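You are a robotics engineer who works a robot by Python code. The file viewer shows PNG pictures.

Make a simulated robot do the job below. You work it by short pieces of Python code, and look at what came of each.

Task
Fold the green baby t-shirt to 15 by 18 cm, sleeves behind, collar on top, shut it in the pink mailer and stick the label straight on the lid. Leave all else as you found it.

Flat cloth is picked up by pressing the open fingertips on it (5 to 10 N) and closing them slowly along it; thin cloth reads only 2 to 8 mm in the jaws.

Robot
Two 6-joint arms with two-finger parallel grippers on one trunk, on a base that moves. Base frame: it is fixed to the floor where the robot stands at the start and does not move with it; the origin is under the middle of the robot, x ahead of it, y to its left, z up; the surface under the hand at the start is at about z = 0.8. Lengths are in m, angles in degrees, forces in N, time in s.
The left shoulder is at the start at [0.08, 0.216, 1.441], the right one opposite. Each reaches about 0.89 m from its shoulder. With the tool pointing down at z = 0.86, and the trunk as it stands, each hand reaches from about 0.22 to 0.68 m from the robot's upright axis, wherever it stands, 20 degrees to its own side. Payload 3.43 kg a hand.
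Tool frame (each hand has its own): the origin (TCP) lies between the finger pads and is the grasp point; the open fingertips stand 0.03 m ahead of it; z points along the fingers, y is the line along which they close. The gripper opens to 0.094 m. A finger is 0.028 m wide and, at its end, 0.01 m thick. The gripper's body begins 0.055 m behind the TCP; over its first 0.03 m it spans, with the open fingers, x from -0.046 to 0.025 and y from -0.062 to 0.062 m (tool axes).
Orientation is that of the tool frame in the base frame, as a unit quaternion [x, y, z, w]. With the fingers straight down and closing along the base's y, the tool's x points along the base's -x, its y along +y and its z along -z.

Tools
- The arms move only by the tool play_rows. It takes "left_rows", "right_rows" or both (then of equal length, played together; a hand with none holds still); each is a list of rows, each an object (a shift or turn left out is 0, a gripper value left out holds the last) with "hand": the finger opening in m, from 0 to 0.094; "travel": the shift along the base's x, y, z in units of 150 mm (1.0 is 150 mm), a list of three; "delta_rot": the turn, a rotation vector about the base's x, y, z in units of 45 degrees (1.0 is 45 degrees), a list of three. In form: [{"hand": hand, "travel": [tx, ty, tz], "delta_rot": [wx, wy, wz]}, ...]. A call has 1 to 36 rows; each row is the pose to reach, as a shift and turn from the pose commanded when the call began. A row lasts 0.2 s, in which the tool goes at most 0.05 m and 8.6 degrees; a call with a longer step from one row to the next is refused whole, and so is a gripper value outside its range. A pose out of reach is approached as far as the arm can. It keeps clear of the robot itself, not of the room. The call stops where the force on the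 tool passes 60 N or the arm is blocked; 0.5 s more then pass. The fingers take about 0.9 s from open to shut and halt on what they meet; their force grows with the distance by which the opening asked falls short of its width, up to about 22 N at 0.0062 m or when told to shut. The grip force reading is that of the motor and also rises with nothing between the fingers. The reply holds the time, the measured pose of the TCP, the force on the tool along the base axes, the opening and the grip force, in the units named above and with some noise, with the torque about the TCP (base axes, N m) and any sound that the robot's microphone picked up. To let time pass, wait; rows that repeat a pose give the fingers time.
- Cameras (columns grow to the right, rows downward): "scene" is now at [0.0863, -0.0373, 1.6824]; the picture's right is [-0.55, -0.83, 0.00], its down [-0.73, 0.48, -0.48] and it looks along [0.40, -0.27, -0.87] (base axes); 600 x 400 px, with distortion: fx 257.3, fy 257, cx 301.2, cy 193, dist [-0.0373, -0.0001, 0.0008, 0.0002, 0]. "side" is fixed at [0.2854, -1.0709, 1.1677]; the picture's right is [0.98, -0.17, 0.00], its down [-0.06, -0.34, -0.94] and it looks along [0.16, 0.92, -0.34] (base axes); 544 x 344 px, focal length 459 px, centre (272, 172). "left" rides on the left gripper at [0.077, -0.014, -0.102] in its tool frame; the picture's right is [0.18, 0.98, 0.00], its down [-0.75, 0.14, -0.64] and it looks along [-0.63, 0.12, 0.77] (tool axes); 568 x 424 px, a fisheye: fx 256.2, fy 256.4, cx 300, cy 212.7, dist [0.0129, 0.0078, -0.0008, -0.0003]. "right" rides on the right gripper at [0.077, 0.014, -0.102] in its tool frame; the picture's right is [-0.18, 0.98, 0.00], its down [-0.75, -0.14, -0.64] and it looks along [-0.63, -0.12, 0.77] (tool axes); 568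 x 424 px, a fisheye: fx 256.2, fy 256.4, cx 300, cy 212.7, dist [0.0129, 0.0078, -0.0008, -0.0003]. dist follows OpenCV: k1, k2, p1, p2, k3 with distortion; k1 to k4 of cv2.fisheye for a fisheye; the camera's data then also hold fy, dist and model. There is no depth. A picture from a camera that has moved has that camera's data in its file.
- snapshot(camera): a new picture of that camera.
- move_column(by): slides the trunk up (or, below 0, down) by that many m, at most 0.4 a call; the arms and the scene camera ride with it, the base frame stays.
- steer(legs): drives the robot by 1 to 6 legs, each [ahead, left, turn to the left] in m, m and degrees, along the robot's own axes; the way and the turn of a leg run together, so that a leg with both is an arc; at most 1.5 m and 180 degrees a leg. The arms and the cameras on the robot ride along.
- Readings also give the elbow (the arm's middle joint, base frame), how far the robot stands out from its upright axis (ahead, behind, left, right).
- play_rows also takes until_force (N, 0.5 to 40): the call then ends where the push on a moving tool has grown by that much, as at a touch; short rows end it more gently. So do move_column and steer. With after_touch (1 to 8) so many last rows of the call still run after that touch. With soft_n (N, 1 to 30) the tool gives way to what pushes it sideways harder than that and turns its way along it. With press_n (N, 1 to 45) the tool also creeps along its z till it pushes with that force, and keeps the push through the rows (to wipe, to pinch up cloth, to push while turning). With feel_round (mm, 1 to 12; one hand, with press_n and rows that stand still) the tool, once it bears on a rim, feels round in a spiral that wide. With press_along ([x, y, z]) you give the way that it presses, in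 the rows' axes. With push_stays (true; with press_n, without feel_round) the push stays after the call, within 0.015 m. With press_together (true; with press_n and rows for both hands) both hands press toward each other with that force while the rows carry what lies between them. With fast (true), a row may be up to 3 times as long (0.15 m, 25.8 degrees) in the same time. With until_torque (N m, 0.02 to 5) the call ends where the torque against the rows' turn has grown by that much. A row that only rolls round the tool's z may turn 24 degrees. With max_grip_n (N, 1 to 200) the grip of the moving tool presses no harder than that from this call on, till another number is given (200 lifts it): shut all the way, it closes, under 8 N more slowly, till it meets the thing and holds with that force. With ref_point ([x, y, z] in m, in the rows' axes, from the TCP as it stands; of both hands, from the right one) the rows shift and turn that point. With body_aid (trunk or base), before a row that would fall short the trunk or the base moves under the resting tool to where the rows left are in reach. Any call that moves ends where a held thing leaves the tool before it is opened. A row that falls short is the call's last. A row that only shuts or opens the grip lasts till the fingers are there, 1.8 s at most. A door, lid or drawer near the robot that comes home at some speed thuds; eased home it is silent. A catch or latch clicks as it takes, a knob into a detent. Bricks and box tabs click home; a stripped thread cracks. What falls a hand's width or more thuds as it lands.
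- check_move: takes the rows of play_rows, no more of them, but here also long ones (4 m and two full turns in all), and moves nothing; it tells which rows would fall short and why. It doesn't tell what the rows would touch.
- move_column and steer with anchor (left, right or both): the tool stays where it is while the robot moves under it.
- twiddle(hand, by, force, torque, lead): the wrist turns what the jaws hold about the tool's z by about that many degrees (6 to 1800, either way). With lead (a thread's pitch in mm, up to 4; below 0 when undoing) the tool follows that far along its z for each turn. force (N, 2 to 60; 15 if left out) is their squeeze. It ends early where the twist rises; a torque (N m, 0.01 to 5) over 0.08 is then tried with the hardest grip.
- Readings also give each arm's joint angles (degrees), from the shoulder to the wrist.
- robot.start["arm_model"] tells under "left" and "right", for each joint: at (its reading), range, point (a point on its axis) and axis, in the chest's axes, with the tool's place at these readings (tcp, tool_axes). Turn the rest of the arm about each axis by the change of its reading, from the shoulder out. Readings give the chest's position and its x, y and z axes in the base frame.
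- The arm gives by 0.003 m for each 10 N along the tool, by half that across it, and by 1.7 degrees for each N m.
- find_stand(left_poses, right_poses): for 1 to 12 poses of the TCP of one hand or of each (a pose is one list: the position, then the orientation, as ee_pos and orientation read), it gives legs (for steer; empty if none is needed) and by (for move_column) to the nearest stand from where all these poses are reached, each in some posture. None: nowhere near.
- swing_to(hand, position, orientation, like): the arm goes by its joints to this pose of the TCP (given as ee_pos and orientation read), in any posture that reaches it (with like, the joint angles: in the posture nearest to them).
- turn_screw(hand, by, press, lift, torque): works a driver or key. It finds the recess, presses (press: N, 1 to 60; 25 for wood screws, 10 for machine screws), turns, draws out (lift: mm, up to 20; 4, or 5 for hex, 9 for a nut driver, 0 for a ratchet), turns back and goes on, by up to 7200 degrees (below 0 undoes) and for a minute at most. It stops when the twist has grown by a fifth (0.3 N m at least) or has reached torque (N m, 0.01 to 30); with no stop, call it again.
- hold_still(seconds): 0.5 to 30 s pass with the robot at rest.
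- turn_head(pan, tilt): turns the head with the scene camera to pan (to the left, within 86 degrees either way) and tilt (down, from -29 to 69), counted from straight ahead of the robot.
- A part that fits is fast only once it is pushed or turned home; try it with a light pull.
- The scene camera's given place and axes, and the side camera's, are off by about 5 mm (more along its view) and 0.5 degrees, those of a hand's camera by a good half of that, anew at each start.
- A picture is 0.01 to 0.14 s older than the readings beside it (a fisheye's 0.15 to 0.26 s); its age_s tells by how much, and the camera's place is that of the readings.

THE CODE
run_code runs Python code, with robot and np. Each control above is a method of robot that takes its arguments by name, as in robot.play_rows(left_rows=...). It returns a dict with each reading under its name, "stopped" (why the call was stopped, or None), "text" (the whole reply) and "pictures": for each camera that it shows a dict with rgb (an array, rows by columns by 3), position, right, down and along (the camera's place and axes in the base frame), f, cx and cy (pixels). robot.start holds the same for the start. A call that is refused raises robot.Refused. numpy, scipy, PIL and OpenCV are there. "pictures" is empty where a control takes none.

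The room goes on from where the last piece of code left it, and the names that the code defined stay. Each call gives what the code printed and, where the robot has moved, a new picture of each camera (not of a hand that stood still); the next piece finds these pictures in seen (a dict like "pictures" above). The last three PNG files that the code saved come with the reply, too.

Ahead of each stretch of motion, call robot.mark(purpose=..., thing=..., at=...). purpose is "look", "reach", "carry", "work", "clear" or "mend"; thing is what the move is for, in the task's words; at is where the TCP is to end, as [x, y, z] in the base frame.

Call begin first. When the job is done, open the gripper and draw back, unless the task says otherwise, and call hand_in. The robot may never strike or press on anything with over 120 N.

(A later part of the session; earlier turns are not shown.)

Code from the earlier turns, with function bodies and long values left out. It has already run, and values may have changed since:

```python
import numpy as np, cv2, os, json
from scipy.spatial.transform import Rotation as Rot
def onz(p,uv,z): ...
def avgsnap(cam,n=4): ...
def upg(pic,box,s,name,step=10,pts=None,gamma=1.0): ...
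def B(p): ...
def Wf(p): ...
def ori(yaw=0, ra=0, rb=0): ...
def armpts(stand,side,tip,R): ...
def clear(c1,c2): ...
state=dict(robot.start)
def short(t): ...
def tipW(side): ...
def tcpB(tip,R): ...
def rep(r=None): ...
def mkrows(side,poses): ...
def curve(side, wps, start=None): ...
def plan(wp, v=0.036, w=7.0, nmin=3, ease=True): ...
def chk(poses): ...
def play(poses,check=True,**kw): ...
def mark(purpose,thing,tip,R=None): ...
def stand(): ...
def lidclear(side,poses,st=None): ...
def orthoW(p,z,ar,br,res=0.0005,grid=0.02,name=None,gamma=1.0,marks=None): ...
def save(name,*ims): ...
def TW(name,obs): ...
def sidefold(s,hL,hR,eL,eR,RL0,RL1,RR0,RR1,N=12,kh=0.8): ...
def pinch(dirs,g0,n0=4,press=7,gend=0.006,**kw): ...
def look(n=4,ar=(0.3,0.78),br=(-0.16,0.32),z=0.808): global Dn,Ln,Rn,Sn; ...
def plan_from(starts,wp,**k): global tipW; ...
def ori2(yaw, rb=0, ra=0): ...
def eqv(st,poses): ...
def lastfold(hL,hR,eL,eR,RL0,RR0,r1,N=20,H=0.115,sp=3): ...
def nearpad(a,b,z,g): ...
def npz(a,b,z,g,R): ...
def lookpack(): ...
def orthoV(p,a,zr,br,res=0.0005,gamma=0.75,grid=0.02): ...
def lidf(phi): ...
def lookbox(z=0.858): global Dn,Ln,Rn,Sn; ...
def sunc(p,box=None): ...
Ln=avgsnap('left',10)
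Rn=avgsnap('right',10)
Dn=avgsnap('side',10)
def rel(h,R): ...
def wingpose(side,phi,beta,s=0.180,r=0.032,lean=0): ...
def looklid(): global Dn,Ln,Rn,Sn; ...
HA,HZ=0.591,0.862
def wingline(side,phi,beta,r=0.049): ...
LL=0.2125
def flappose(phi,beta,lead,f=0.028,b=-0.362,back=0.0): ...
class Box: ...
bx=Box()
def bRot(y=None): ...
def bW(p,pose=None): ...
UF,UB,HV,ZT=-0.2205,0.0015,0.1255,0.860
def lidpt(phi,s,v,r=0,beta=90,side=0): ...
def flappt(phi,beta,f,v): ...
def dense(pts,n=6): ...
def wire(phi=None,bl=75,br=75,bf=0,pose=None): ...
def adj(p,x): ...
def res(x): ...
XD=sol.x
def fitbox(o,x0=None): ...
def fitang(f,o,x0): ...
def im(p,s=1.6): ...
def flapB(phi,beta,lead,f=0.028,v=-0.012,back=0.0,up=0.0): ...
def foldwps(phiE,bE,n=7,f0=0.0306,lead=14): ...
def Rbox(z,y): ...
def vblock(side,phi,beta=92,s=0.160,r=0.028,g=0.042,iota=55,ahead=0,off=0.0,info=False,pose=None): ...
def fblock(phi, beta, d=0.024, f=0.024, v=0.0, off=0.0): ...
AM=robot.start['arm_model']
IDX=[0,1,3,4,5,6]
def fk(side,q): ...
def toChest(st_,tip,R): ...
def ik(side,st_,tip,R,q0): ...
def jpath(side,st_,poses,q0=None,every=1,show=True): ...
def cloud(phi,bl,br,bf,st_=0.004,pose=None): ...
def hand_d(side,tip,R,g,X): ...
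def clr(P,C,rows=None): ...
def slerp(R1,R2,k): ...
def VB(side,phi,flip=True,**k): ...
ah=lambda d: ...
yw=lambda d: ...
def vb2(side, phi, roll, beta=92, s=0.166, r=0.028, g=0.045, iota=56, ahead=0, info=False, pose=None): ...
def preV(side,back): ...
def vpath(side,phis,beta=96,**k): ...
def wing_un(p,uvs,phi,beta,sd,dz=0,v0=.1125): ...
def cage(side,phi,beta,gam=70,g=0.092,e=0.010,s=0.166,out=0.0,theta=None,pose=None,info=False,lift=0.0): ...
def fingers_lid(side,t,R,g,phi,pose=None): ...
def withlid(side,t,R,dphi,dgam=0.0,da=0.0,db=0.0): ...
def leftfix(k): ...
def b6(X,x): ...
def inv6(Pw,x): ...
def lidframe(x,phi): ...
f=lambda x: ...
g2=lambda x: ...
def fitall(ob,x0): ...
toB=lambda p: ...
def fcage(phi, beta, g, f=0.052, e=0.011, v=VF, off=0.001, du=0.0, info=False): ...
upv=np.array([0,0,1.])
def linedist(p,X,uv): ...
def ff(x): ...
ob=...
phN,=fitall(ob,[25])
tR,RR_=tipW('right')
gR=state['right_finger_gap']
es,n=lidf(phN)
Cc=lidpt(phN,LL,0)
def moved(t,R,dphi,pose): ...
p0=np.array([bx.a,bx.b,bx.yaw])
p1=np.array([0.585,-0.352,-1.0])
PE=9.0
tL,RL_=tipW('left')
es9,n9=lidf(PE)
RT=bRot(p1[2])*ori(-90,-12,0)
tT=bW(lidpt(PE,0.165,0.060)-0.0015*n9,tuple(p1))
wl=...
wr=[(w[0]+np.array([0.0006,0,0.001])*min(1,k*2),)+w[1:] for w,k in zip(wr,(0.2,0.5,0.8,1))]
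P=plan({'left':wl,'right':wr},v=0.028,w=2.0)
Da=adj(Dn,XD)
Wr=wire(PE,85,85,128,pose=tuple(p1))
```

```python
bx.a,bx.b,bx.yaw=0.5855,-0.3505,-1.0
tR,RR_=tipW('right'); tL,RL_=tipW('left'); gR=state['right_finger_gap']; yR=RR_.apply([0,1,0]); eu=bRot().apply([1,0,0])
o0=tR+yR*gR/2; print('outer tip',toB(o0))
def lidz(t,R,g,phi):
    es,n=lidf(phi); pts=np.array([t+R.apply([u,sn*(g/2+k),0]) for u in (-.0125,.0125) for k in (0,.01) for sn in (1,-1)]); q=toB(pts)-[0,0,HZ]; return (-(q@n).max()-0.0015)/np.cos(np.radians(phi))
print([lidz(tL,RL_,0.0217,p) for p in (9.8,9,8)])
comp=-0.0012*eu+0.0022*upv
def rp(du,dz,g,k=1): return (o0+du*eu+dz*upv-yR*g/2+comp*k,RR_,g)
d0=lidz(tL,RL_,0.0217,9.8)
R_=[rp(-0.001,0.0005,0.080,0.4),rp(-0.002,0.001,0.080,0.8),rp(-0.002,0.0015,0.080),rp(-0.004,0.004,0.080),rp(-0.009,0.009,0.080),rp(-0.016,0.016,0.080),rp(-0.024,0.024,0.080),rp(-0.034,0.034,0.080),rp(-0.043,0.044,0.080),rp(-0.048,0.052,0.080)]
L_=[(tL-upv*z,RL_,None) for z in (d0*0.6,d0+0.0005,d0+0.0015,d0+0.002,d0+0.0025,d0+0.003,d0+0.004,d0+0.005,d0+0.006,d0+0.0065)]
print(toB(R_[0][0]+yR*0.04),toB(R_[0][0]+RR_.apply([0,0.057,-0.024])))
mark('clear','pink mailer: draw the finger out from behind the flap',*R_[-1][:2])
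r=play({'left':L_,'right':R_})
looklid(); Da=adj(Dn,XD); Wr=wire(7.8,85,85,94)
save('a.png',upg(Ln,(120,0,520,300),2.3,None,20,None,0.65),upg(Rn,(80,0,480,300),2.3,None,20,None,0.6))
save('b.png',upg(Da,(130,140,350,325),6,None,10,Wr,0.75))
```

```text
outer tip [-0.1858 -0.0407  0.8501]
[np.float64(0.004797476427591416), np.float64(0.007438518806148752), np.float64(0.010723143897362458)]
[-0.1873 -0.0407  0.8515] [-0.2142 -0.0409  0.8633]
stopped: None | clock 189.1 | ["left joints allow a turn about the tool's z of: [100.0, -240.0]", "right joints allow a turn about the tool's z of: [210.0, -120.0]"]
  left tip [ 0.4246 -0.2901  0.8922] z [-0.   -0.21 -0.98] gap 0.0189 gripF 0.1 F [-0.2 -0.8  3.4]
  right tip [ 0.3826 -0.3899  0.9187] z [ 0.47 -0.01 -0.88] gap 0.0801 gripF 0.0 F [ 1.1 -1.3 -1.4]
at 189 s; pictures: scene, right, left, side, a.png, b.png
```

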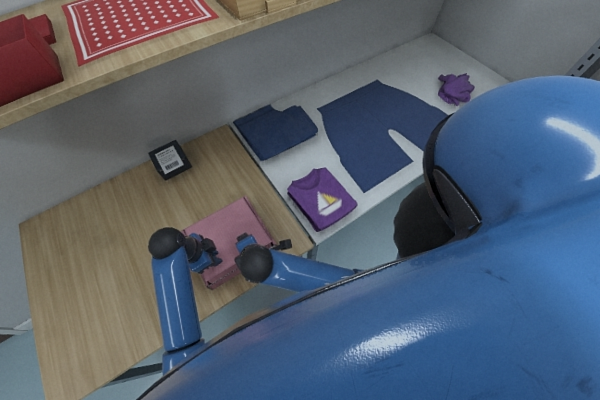

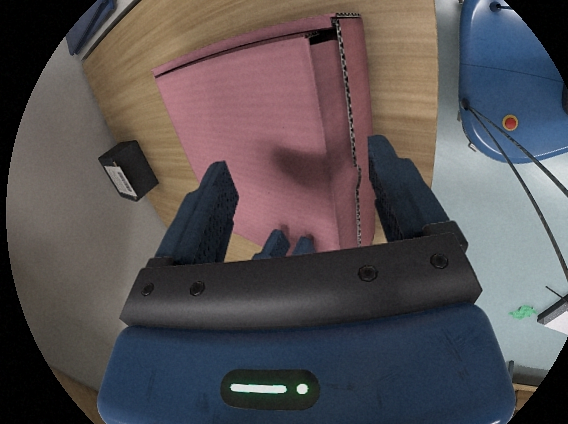

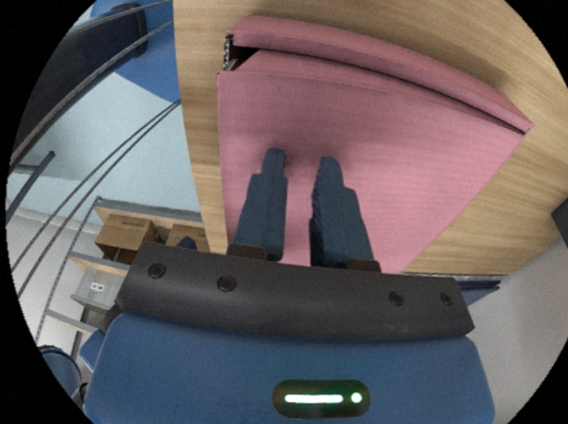

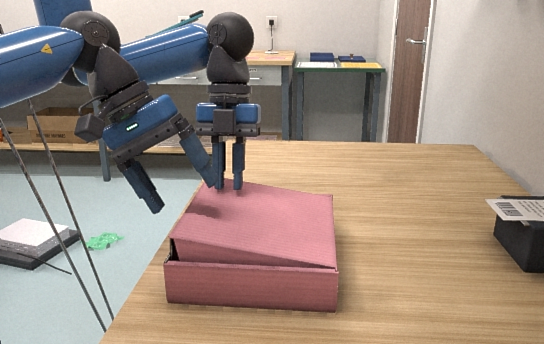

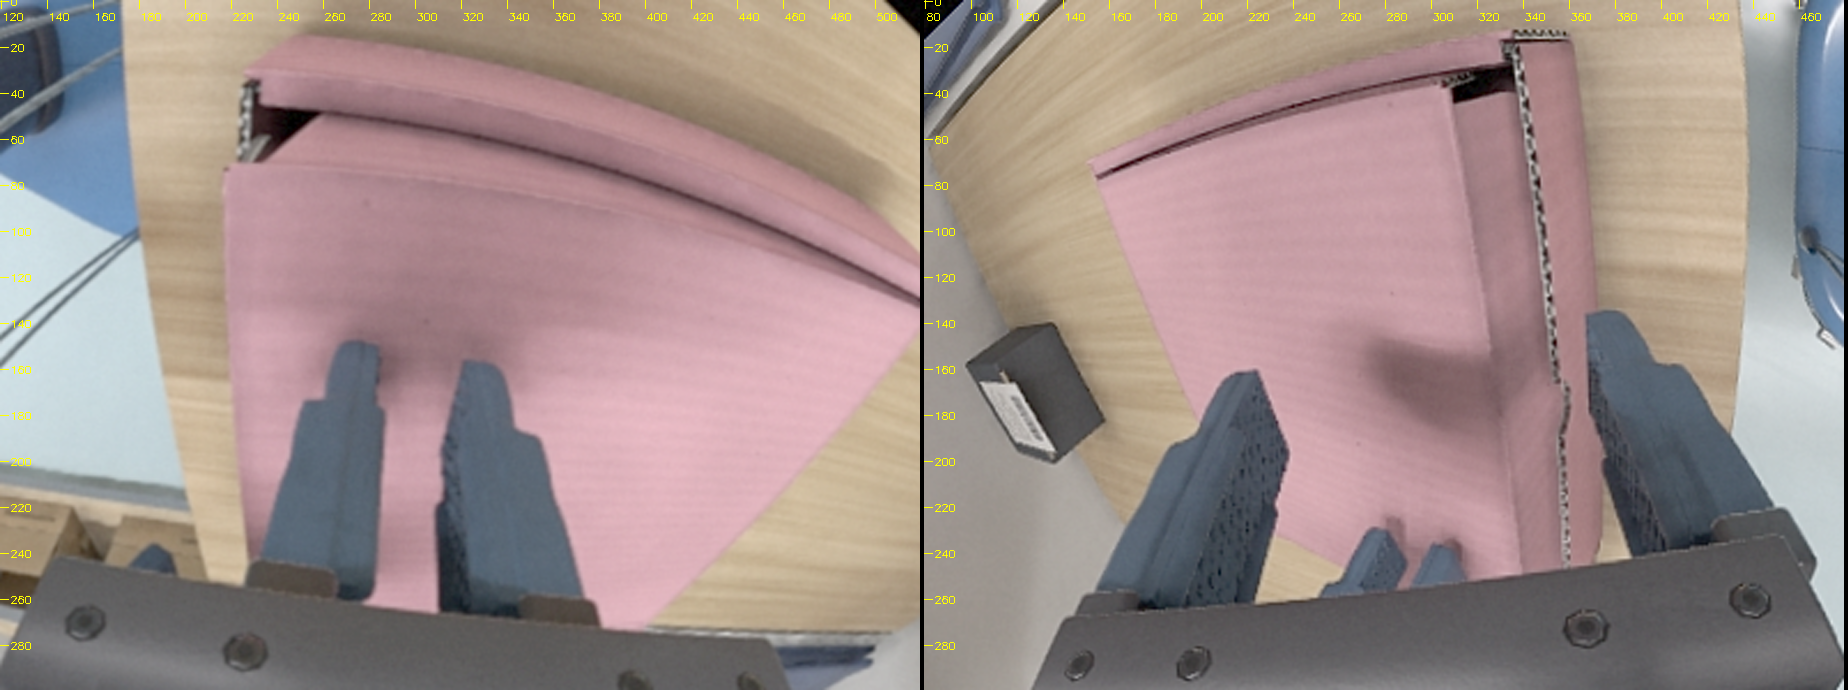

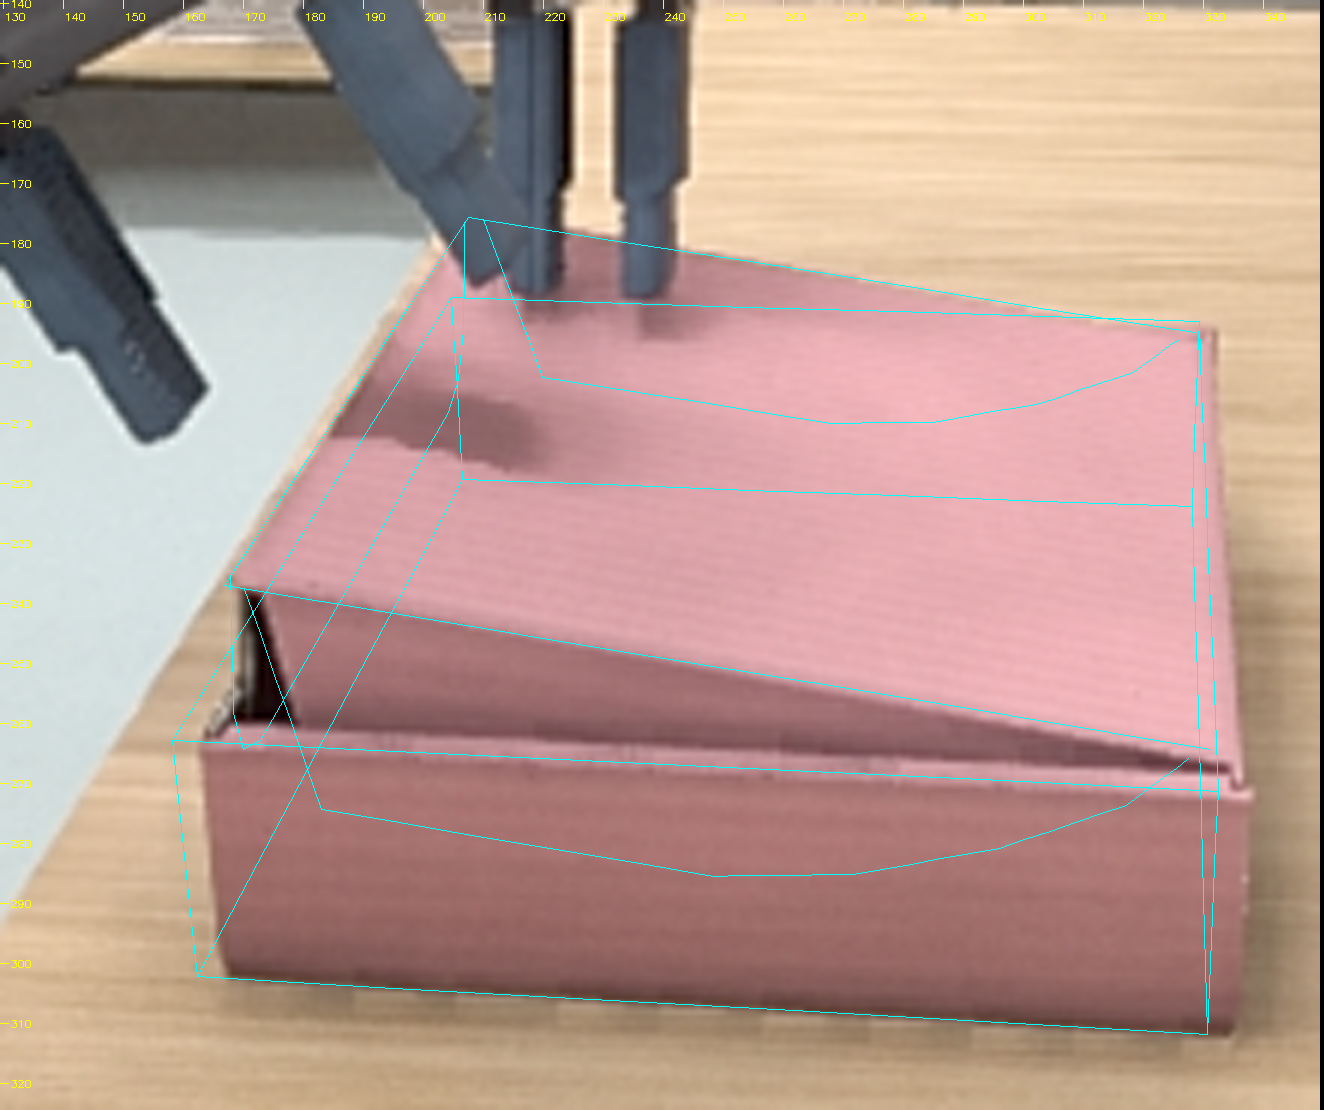

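```python
Rh=avgsnap('right',12); Sh=avgsnap('scene',12); Dh=adj(avgsnap('side',12),XD)
save('a.png',upg(Rh,(90,130,170,210),11,None,5,None,0.6),upg(Sh,(140,130,205,190),14,None,5,None,0.6))
upg(Dh,(478,185,544,280),11,'b.png',5,None,0.55);
```

```text
at 189 s; pictures: a.png, b.png
```

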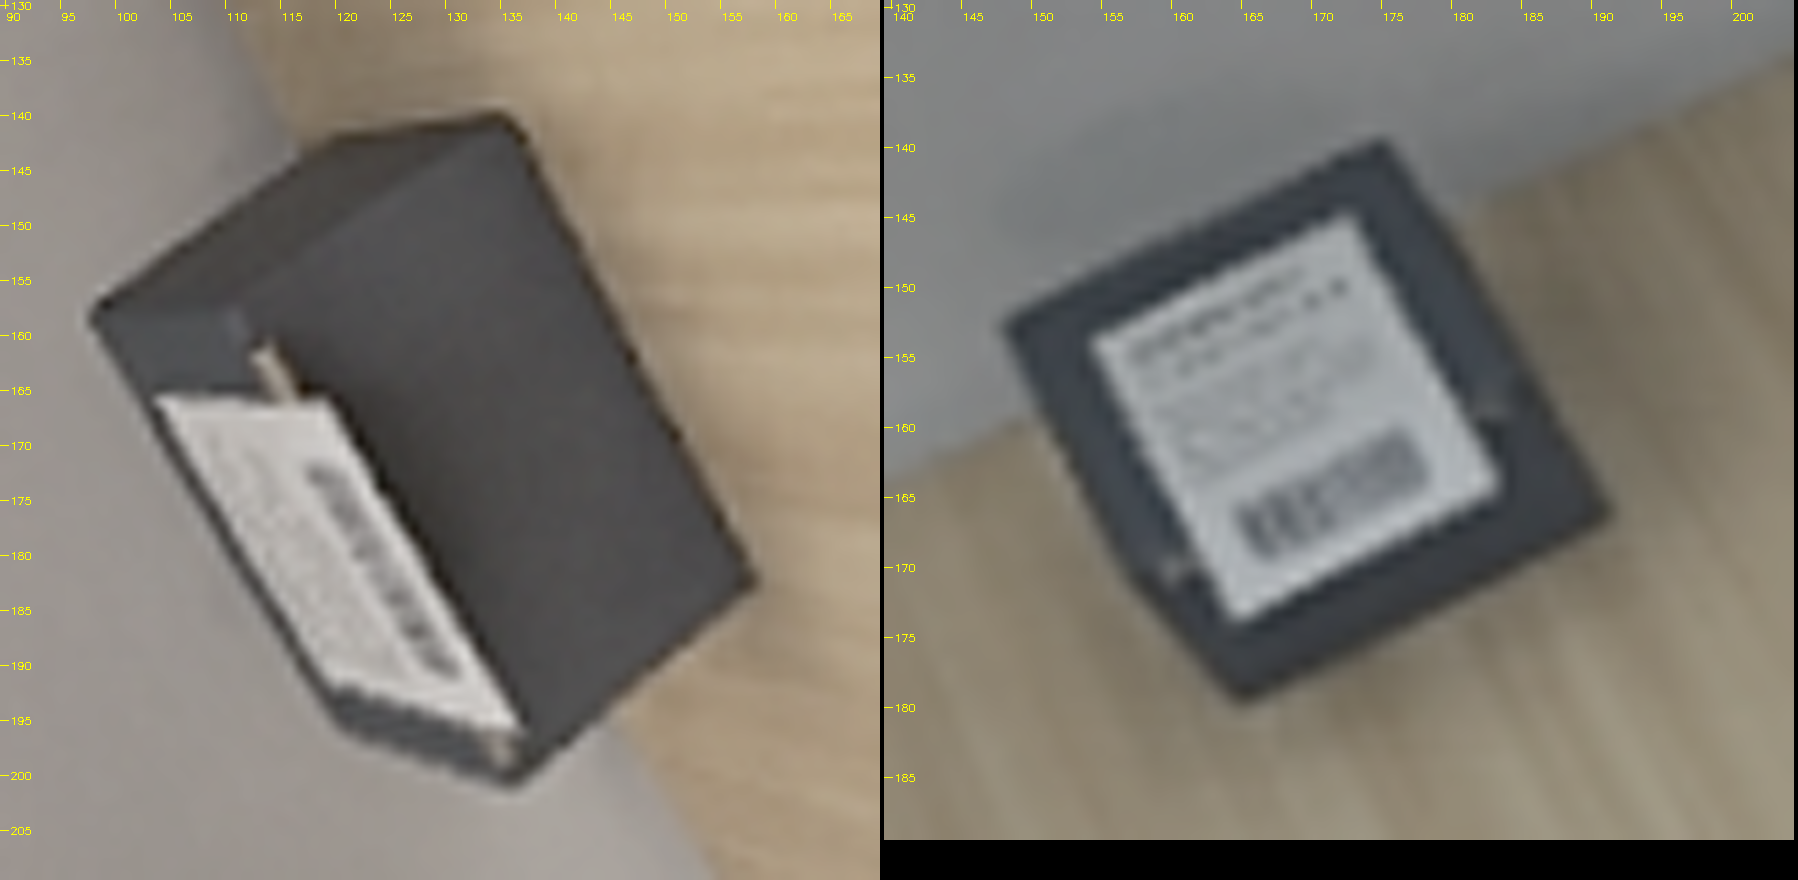

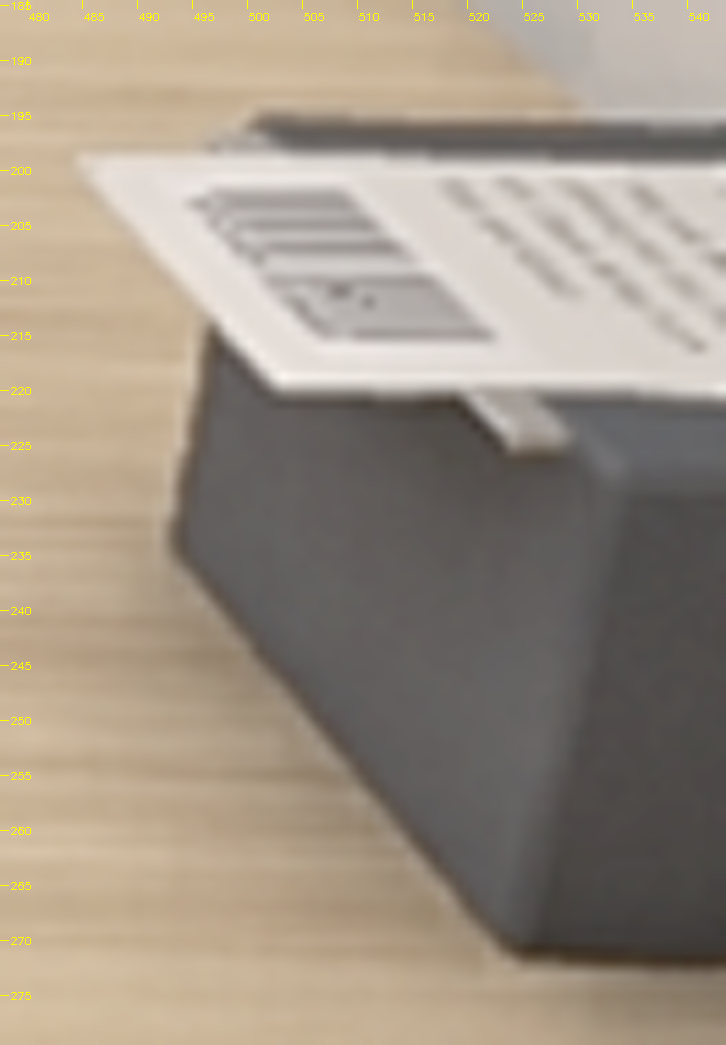

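```python
FLc=TW('FL',[(Rh,(137.3,196)),(Sh,(164.3,174.3)),(Dh,(483.5,198.5))]); FRc=TW('FR',[(Rh,(119.5,165.7)),(Sh,(183.8,164.3)),(Dh,(502.5,220.3))])
TW('FL rd',[(Rh,(137.3,196)),(Dh,(483.5,198.5))]); TW('FR rd',[(Rh,(119.5,165.7)),(Dh,(502.5,220.3))])
BLc=TW('BL',[(Rh,(119.5,192)),(Sh,(154,154))]); BRc=TW('BR',[(Rh,(103.3,165.5)),(Sh,(173,144.5))])
TW('bar R',[(Rh,(114.3,160.7)),(Dh,(524,225.5))]); TW('bot R',[(Rh,(136,140)),(Dh,(523,272)),(Sh,(191.7,166.3))]); TW('bot L',[(Rh,(158.5,182)),(Dh,(492.5,234)),(Sh,(165,180))])
for nm,uv in (('FL',(164.3,174.3)),('FR',(183.8,164.3)),('BL',(154,154)),('BR',(173,144.5)),('dispBL',(147.5,152.5)),('dispBR',(175.3,139))): print(nm,Wf(onz(Sh,uv,0.873)))
print(stand(),state['stands out'])
```

```text
FL [ 0.8371 -0.2593  0.871 ] [array([2.3, 2.4]), array([ 1.3, -1.4]), array([0.2, 0.2])]
FR [ 0.8374 -0.3383  0.8711] [array([2. , 2.2]), array([ 1.2, -1.1]), array([ 0.2, -0.1])]
FL rd [ 0.8329 -0.2685  0.8745] [array([-0.2,  0.3]), array([-0.1,  0.4])]
FR rd [ 0.8339 -0.3453  0.8739] [array([-0.1,  0.1]), array([-0.1,  0.2])]
BL [ 0.9542 -0.2568  0.8722] [array([1.8, 1.7]), array([ 1.1, -1.2])]
BR [ 0.9548 -0.3374  0.8733] [array([1.5, 1.7]), array([ 1.1, -0.9])]
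bar R [ 0.8602 -0.355   0.8711] [array([-0.1,  0.2]), array([-0.1,  0.3])]
bot R [ 0.8723 -0.3574  0.7981] [array([1.7, 2. ]), array([ 1.2, -0.7]), array([ 1.3, -0.6])]
bot L [ 0.871  -0.2399  0.7978] [array([1.7, 2.4]), array([1.3, 0. ]), array([ 1.4, -0.7])]
FL [ 0.8318 -0.2533  0.873 ]
FR [ 0.8336 -0.3326  0.873 ]
BL [ 0.9499 -0.2512  0.873 ]
BR [ 0.9529 -0.332   0.873 ]
dispBL [ 0.9725 -0.2316  0.873 ]
dispBR [ 0.9756 -0.3502  0.873 ]
(np.float64(0.01674070253936104), np.float64(-0.3479407979505833), -0.8000000000000007, 1.4392) [0.46, 0.41, 0.37, 0.37]
at 189 s; pictures: none, as the robot has not moved
```

```python
bx.a,bx.b,bx.yaw=0.5915,-0.351,-0.6
tL,RL_=tipW('left')
L_=[(tL+np.array([-0.0018*min(1,z/0.025),0,-z]),RL_,None) for z in np.arange(0.0045,0.037,0.0045)]
mark('work','pink mailer: press the lid shut',L_[5][0],RL_)
r=play({'left':L_},until_force=7)
looklid(); Da=adj(Dn,XD); Wr=wire(0,85,85,88)
save('a.png',upg(Ln,(120,0,568,300),2.1,None,20,None,0.65),upg(Rn,(80,0,480,300),2.3,None,20,None,0.6))
save('b.png',upg(Da,(150,170,350,325),6,None,10,None,0.75))
```

```text
stopped: stopped in row 8 (left hand): the force on the tool changed by as much as was asked; the commanded pose now lies on the row's line, as far along as the tool got | clock 191.3 | ["left joints allow a turn about the tool's z of: [100.0, -240.0]", "stopped in row 8 (left hand): the force on the tool changed by as much as was asked; the commanded pose now lies on the row's line, as far along as the tool got"]
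  left tip [ 0.4224 -0.2899  0.8605] z [-0.   -0.21 -0.98] gap 0.0185 gripF 0.0 F [-1.7 -0.7  2.8]
  right tip [ 0.3829 -0.3899  0.9183] z [ 0.47 -0.01 -0.88] gap 0.0801 gripF 0.0 F [ 0.6 -1.8 -1.4]
at 191 s; pictures: scene, left, side, a.png, b.png
```

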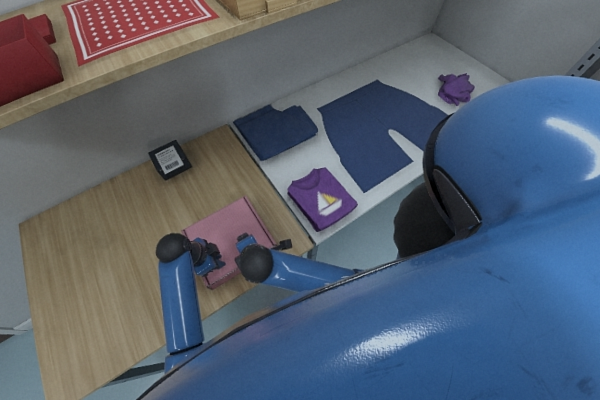

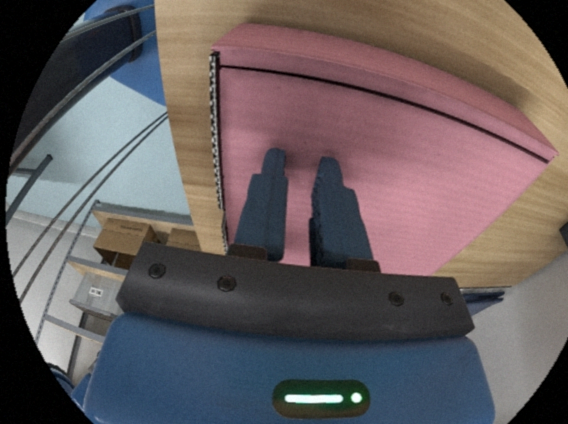

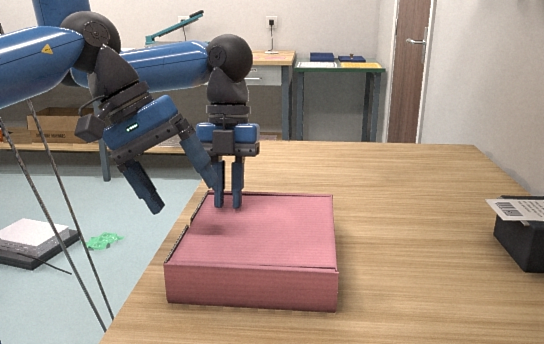

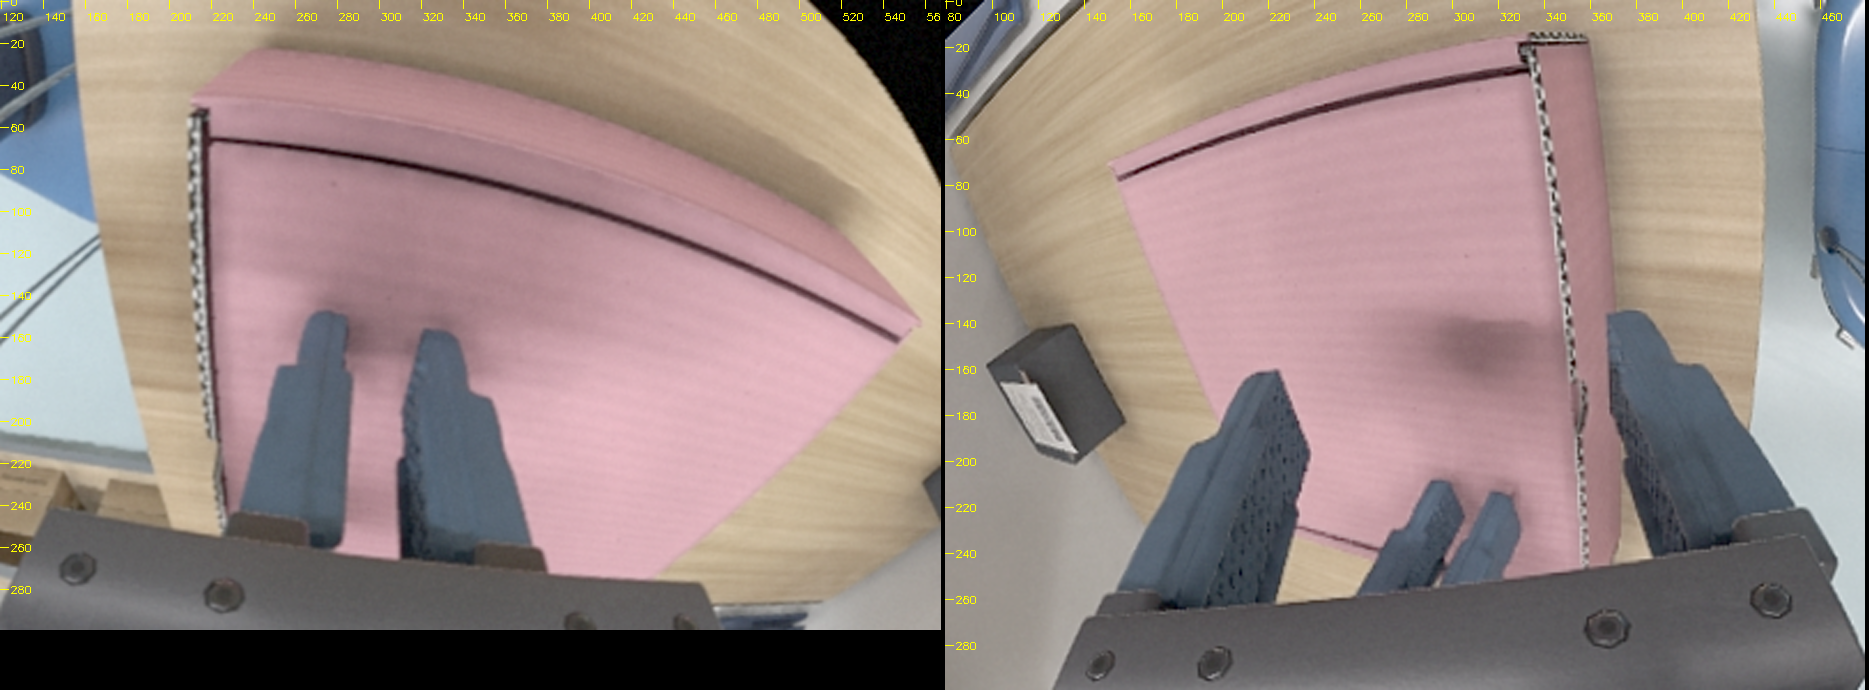

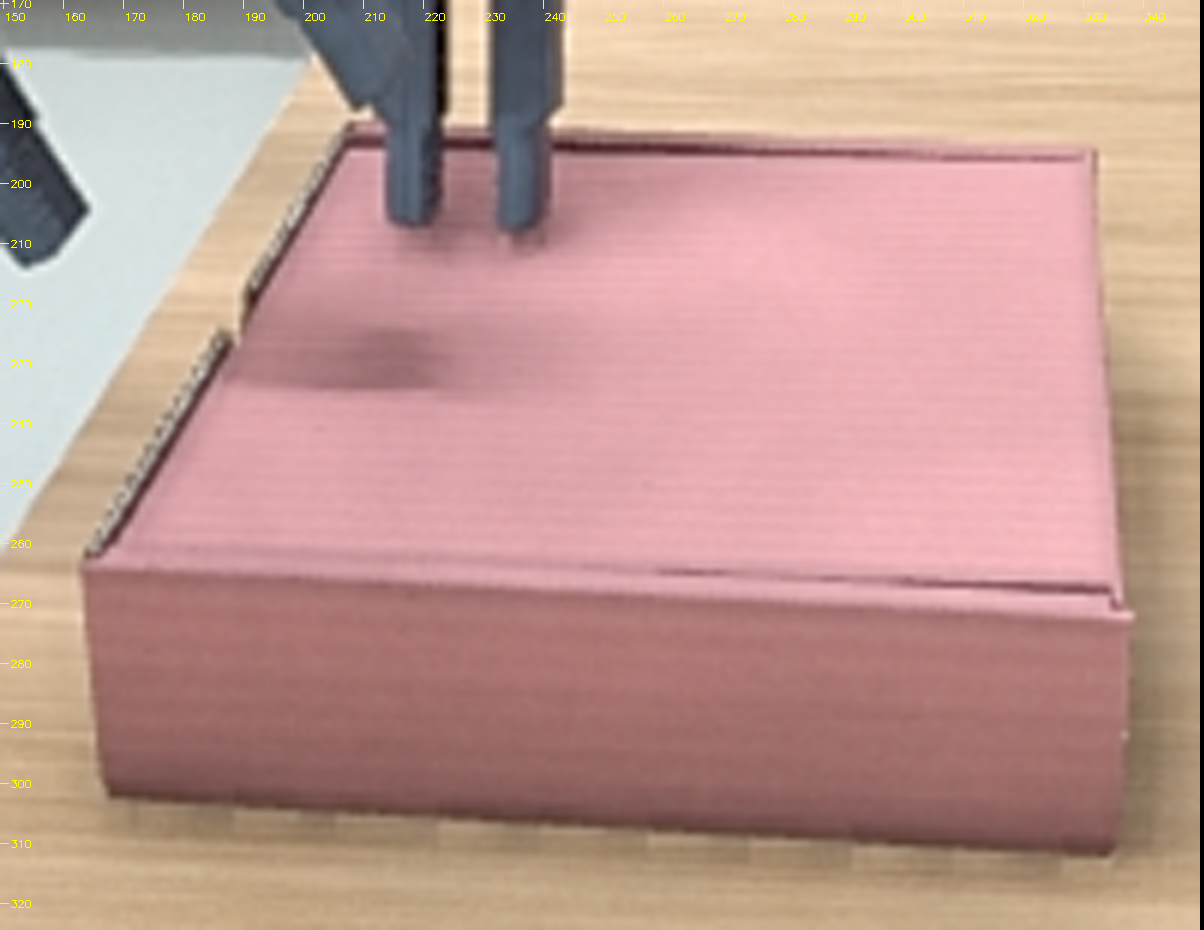

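```python
ZL=0.8725; LBc=np.array([0.834,-0.299,ZL]); Rk=ori(-90,0,-80); zk=Rk.apply([0,0,1]); print(zk,Rk.apply([1,0,0]))
tk=LBc+[0.022,0,0]
Rw=ori(90,18,-20); tw=np.array([0.515,-0.455,0.905])
st=stand()
Rpl=ori(-90,0,-78); tpl=np.array([0.447,-0.35,0.882])
for z in (1.33,1.31,1.29):
    s_=st[:3]+(z,)
    print(z,'pick',ik('left',s_,tk,Rk,[-15,30,0,40,100,-30,-170])[0][IDX].round(),armpts(s_,'left',tk,Rk)[1].round(3),'wait',ik('right',s_,tw,Rw,state['right_joint angles'])[0][IDX].round(),'press',ik('right',s_,np.array([0.50,-0.35,0.86]),ori(90,20,-15),state['right_joint angles'])[0][IDX].round())
tL,RL_=tipW('left'); tR,RR_=tipW('right'); DZ=0.14
tpre=tk-0.062*zk+[0,0,0.003]
wl=[(tL+[0.01,0,0.035],slerp(RL_,Rk,0.06),0.022),(np.array([0.58,-0.292,0.975]),slerp(RL_,Rk,0.5),0.03),(tpre+[0,0,DZ],Rk,0.032)]
wr=[(tR+[0.01,-0.008,0.004],slerp(RR_,Rw,0.1),0.075),(tw+[-0.05,0.012,0.015],slerp(RR_,Rw,0.6),0.055),(tw,Rw,0.04)]
P=plan({'left':wl,'right':wr},v=0.04,w=7); print(len(P['left']),short(chk(P))); q=jpath('left',stand(),P['left'],every=2)
print([round(float(clear(armpts(stand(),'left',*a[:2])[0],armpts(stand(),'right',*b[:2])[0])),3) for a,b in zip(P['left'],P['right'])])
for z in (1.40,1.35,1.30): 
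    qq,e=ik('left',st[:3]+(z,),tpre+[0,0,z-1.30],Rk,q[-1]); print(z,qq[IDX].round(),e)
qq,e=ik('left',st[:3]+(1.30,),tk,Rk,qq); print(qq[IDX].round(),e)
path=[(tk+(tpl-tk)*k+[0,0,0.09*np.sin(np.pi*k)],Rpl) for k in np.linspace(0.1,1,10)]
jpath('left',st[:3]+(1.30,),path,q0=qq); jpath('left',st[:3]+(1.40,),path[3:],q0=qq);
```

```text
[ 0.9848 -0.     -0.1736] [-0.  1. -0.]
1.33 pick [ -17.   47.   12.   42.   25. -126.] 0.69 wait [  -8.    3.  120.   15. -100.  -74.] press [-22.   5. 110.  12. -93. -63.]
1.31 pick [ -17.   42.   27.   58.   20. -144.] 0.678 wait [  -8.    5.  122.   15. -104.  -73.] press [-22.   6. 113.  12. -97. -62.]
1.29 pick [ -17.   38.   38.   78.   18. -165.] 0.667 wait [  -8.    7.  124.   15. -108.  -72.] press [ -22.    7.  115.   12. -100.  -61.]
13 ok
l 0 [-18.  -3. 106.  11. -97. -71.] 
l 2 [-20.  -4. 114.   4. -92. -69.] 
l 4 [-21.  -1. 113.  -3. -82. -69.] 
l 6 [-21.   2. 108. -10. -68. -68.] 
l 8 [-21.   7.  98. -19. -51. -64.] 
l 10 [-20.  14.  82. -35. -33. -51.] 
l 12 [-19.  23.  64. -70. -21. -18.] 
[0.06, 0.063, 0.072, 0.083, 0.094, 0.103, 0.108, 0.114, 0.121, 0.13, 0.129, 0.126, 0.125]
1.4 [-19.  23.  63. -70. -21. -18.] 1.256944550245432e-09
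1.35 [-19.  23.  63. -70. -21. -18.] 1.256944550245432e-09
1.3 [-19.  23.  63. -70. -21. -18.] 1.256944550245432e-09
[ -17.   39.   33. -111.  -19.   25.] 7.831454728980602e-07
l 0 [-19.  27.  62. -60. -22. -28.] 
l 1 [-21.  20.  77. -48. -29. -41.] 
l 2 [-23.  14.  89. -44. -35. -46.] 
l 3 [-26.   9.  99. -44. -40. -48.] 
l 4 [-30.   4. 106. -46. -44. -46.] 
l 5 [-34.  -1. 111. -50. -47. -43.] 
l 6 [-39.  -6. 114. -55. -50. -37.] 
l 7 [-45. -10. 115. -62. -53. -29.] 
l 8 [-52. -14. 114. -69. -57. -20.] 
l 9 [-61. -17. 112. -74. -63. -11.] 
l 0 [-26.   9.  82. -65. -30. -22.] 
l 1 [-30.   3.  89. -64. -34. -23.] 
l 2 [-34.  -2.  94. -67. -38. -20.] 
l 3 [-39.  -7.  97. -71. -42. -14.] 
l 4 [-45. -10.  97. -77. -46.  -7.] 
l 5 [-52. -13.  95. -81. -52.   1.] 
l 6 [-61. -14.  91. -84. -60.   9.]
at 191 s; pictures: scene, side
```

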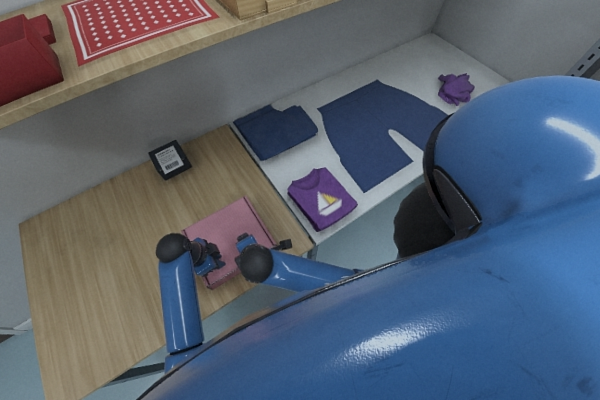

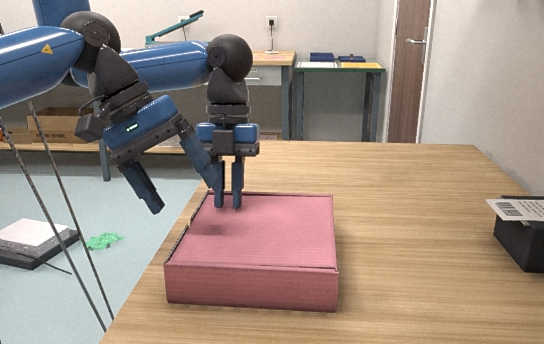

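```python
Rk=ori(-90,0,-77); zk=Rk.apply([0,0,1]); tpre=tk-0.055*zk+[0,0,0.012]
for z in (1.31,1.36):
    Vv={'left':[(np.array([0.6,-0.3,0.98]),ori(-90,0,-50),0.03),(tpre+[0,0,0.02],Rk,0.03),(tk,Rk,0.0)]+[(t,Rk,0) for t,_ in path[2::2]]+[(tpl,Rk,0),(tpl-0.05*zk,Rk,0.02)]}
    Vv['right']=[(tw,Rw,0.04)]*len(Vv['left'])
    print(z,short(chk(eqv(st[:3]+(z,),Vv))))
def links(side,st_,q):
    m=AM[side]; Rr=Rot.identity(); t=np.zeros(3); pts={}
    for i in IDX:
        ax=np.array(m['axis'][i]); p=np.array(m['point'][i]); pts[i]=Rr.apply(p)+t; Ri=Rot.from_rotvec(ax/np.linalg.norm(ax)*np.radians(q[i]-m['at'][i]))
        t=t+Rr.apply(p-Ri.apply(p)); Rr=Rr*Ri
    Rz=Rot.from_euler('z',st_[2],degrees=True); return {k:Rz.apply(v)+[st_[0],st_[1],st_[3]] for k,v in pts.items()}
for nm,t in (('pre',tpre),('mid',tk-0.025*zk),('pick',tk)):
    qq,e=ik('left',st[:3]+(1.31,),t,Rk,[-19,30,0,50,-90,-20,0]); Lk=links('left',st[:3]+(1.31,),qq); print(nm,qq[IDX].round(),'elbow',Lk[3],'fore',Lk[4],'wrist',Lk[5])
```

```text
1.31 l[9|robot's body|0.042]
1.36 l[3,9|is stretched|0.021]
pre [-18.  25.  63. -59. -22. -29.] elbow [ 0.2749 -0.1946  0.9968] fore [ 0.3697 -0.2278  0.9566] wrist [ 0.5734 -0.299   0.9497]
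mid [-17.  32.  48. -79. -18.  -8.] elbow [ 0.3116 -0.2032  1.0223] fore [ 0.4007 -0.2325  0.9683] wrist [ 0.6027 -0.299   0.931 ]
pick [ -17.   40.   33. -103.  -17.   17.] elbow [ 0.3487 -0.2116  1.0562] fore [ 0.4306 -0.2374  0.9903] wrist [ 0.627  -0.2991  0.9254]
at 191 s; pictures: scene, side
```

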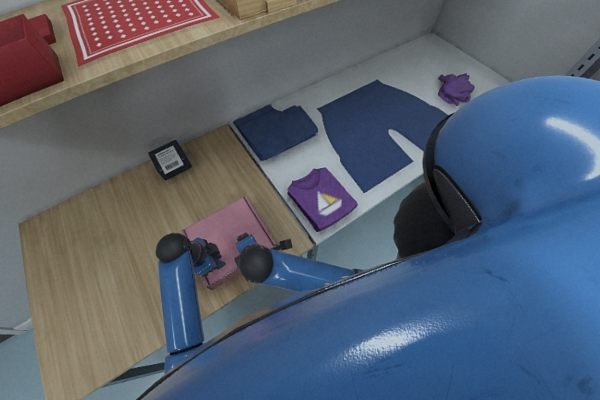

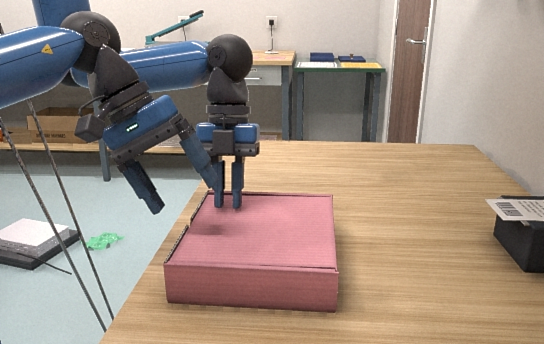

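```python
Cb=cloud(0,85,85,88); Xb=np.vstack([Cb['lid'],Cb['box']])
def armclear(side,st_,t,R,q0):
    qq,e=ik(side,st_,t,R,q0); Lk=links(side,st_,qq); a,b=Lk[4],Lk[5]; u=np.clip((Xb-a)@(b-a)/((b-a)@(b-a)),0,1); d=np.linalg.norm(Xb-(a+u[:,None]*(b-a)),axis=1).min()-0.049
    return qq[IDX].round(),round(float(d),3),round(float(min(hand_d(side,t,R,0.03,Xb).values())),3)
for yw_,dl in ((-15,11),(-22,10),(-28,9)):
    Rk=yw(yw_)*ori(-90,0,-(90-dl)); zk=Rk.apply([0,0,1]); dep=0.0245-0.0135*np.sin(np.radians(-yw_)); tk=LBc+[dep,0,0]; tpl=np.array([0.425+dep,-0.35,0.882])
    for z in (1.31,):
        Vv={'left':[(np.array([0.6,-0.3,0.98]),ori(-90,0,-50),0.03),(tk-0.05*zk+[0,0,0.01],Rk,0.03),(tk,Rk,0.0),(tk+[-0.03,0,0.06],Rk,0),(tpl+[0.12,0,0.09],Rk,0),(tpl+[0,0,0.04],Rk,0),(tpl,Rk,0),(tpl-0.02*zk,Rk,0.02),(tpl-0.04*zk,Rk,0.02),(tpl-0.04*zk+[0,0.06,0.04],Rk,0.02)]}
        Vv['right']=[(tw,Rw,0.04)]*len(Vv['left'])
        print(yw_,z,short(chk(eqv(st[:3]+(z,),Vv))))
        for t in (tk-0.05*zk+[0,0,0.01],tk-0.025*zk,tk): print('   ',armclear('left',st[:3]+(z,),t,Rk,[-19,30,0,50,30,-20,-100]))
```

```text
-15 1.31 l[3|he shoulder)|0.018]
    (array([ -10.,   24.,   63.,   28.,   -9., -119.]), 0.027, 0.027)
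    (array([ -10.,   30.,   50.,   77.,   -4., -167.]), 0.013, 0.017)
    (array([-10.,  38.,  36., -32.,   7., -59.]), 0.016, 0.017)
-22 1.31 l[3|he shoulder)|0.035]
    (array([  -6.,   25.,   61.,   70.,  -16., -162.]), 0.03, 0.023)
    (array([  -7.,   31.,   47.,   95.,  -14., -188.]), 0.016, 0.013)
    (array([  -8.,   39.,   32.,  123.,  -16., -216.]), 0.018, 0.013)
-28 1.31 l[2,3,4,10|he shoulder)|0.003]
    (array([  -3.,   26.,   57.,   83.,  -24., -177.]), 0.04, 0.024)
    (array([  -4.,   33.,   43.,  100.,  -23., -195.]), 0.027, 0.017)
    (array([  -5.,   43.,   23.,  121.,  -26., -218.]), 0.027, 0.017)
at 191 s; pictures: scene, side
```

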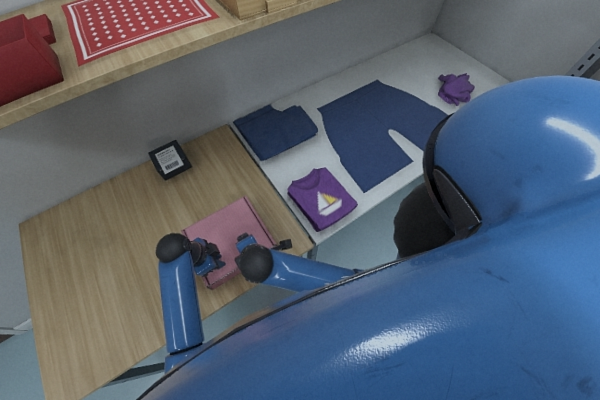

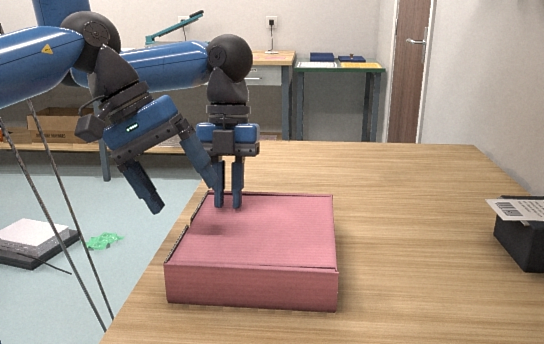

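```python
Rk=ori(-90,0,-77); zk=Rk.apply([0,0,1]); tk=LBc+[0.022,0,0]; tpre=tk-0.06*zk+[0,0,0.012]; DZ=0.13
tw=np.array([0.585,-0.46,0.905])
tL,RL_=tipW('left'); tR,RR_=tipW('right')
wl=[(tL+[0.008,0,0.035],slerp(RL_,Rk,0.06),0.022),(np.array([0.58,-0.292,0.975]),slerp(RL_,Rk,0.5),0.03),(tpre+[0,0,DZ],Rk,0.034)]
wr=[(tR+[0.012,-0.008,0.002],slerp(RR_,Rw,0.1),0.075),(tw+[-0.09,0.02,0.012],slerp(RR_,Rw,0.6),0.055),(tw,Rw,0.04)]
P=plan({'left':wl,'right':wr},v=0.04,w=7); print(len(P['left']),short(chk(P))); clr(P,Cb)
print([round(float(clear(armpts(stand(),'left',*a[:2])[0],armpts(stand(),'right',*b[:2])[0])),3) for a,b in zip(P['left'],P['right'])])
mark('reach','label',tk,Rk)
r=play(P)
looklid(); Da=adj(Dn,XD)
upg(Ln,(200,40,568,330),3.5,'a.png',10,None,0.7)
save('b.png',upg(Da,(150,170,350,325),5,None,10,None,0.75),upg(Rn,(60,0,568,300),2,None,20,None,0.6))
```

```text
13 ok
left 0:15lid/f- 1:40lid/f- 2:57lid/f- 3:71lid/f- 4:82lid/f- 5:91lid/f- 6:100lid/f- 7:110lid/f- 8:129lid/f- 9:134lid/body 10:138lid/body 11:146lid/body 12:146lid/body
right 0:44box/f+ 1:40box/f+ 2:37lid/f+ 3:38lid/f+ 4:38lid/f+ 5:38lid/f+ 6:38lid/f+ 7:37lid/f+ 8:36lid/f+ 9:35wr/f+ 10:33wr/f+ 11:31wr/f+ 12:30lid/f+
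[0.059, 0.062, 0.07, 0.08, 0.089, 0.098, 0.103, 0.108, 0.113, 0.118, 0.125, 0.128, 0.126]
stopped: None | clock 194.4 | ["left joints allow a turn about the tool's z of: [140.0, -200.0]", "right joints allow a turn about the tool's z of: [250.0, -90.0]"]
  left tip [ 0.7986 -0.2993  1.0279] z [ 0.97  0.01 -0.22] gap 0.035 gripF 0.0 F [-2.6  2.1 -0.7]
  right tip [ 0.5857 -0.4596  0.905 ] z [ 0.34  0.29 -0.89] gap 0.0409 gripF 0.0 F [ 0.7 -1.7  0. ]
at 194 s; pictures: scene, right, left, side, a.png
```

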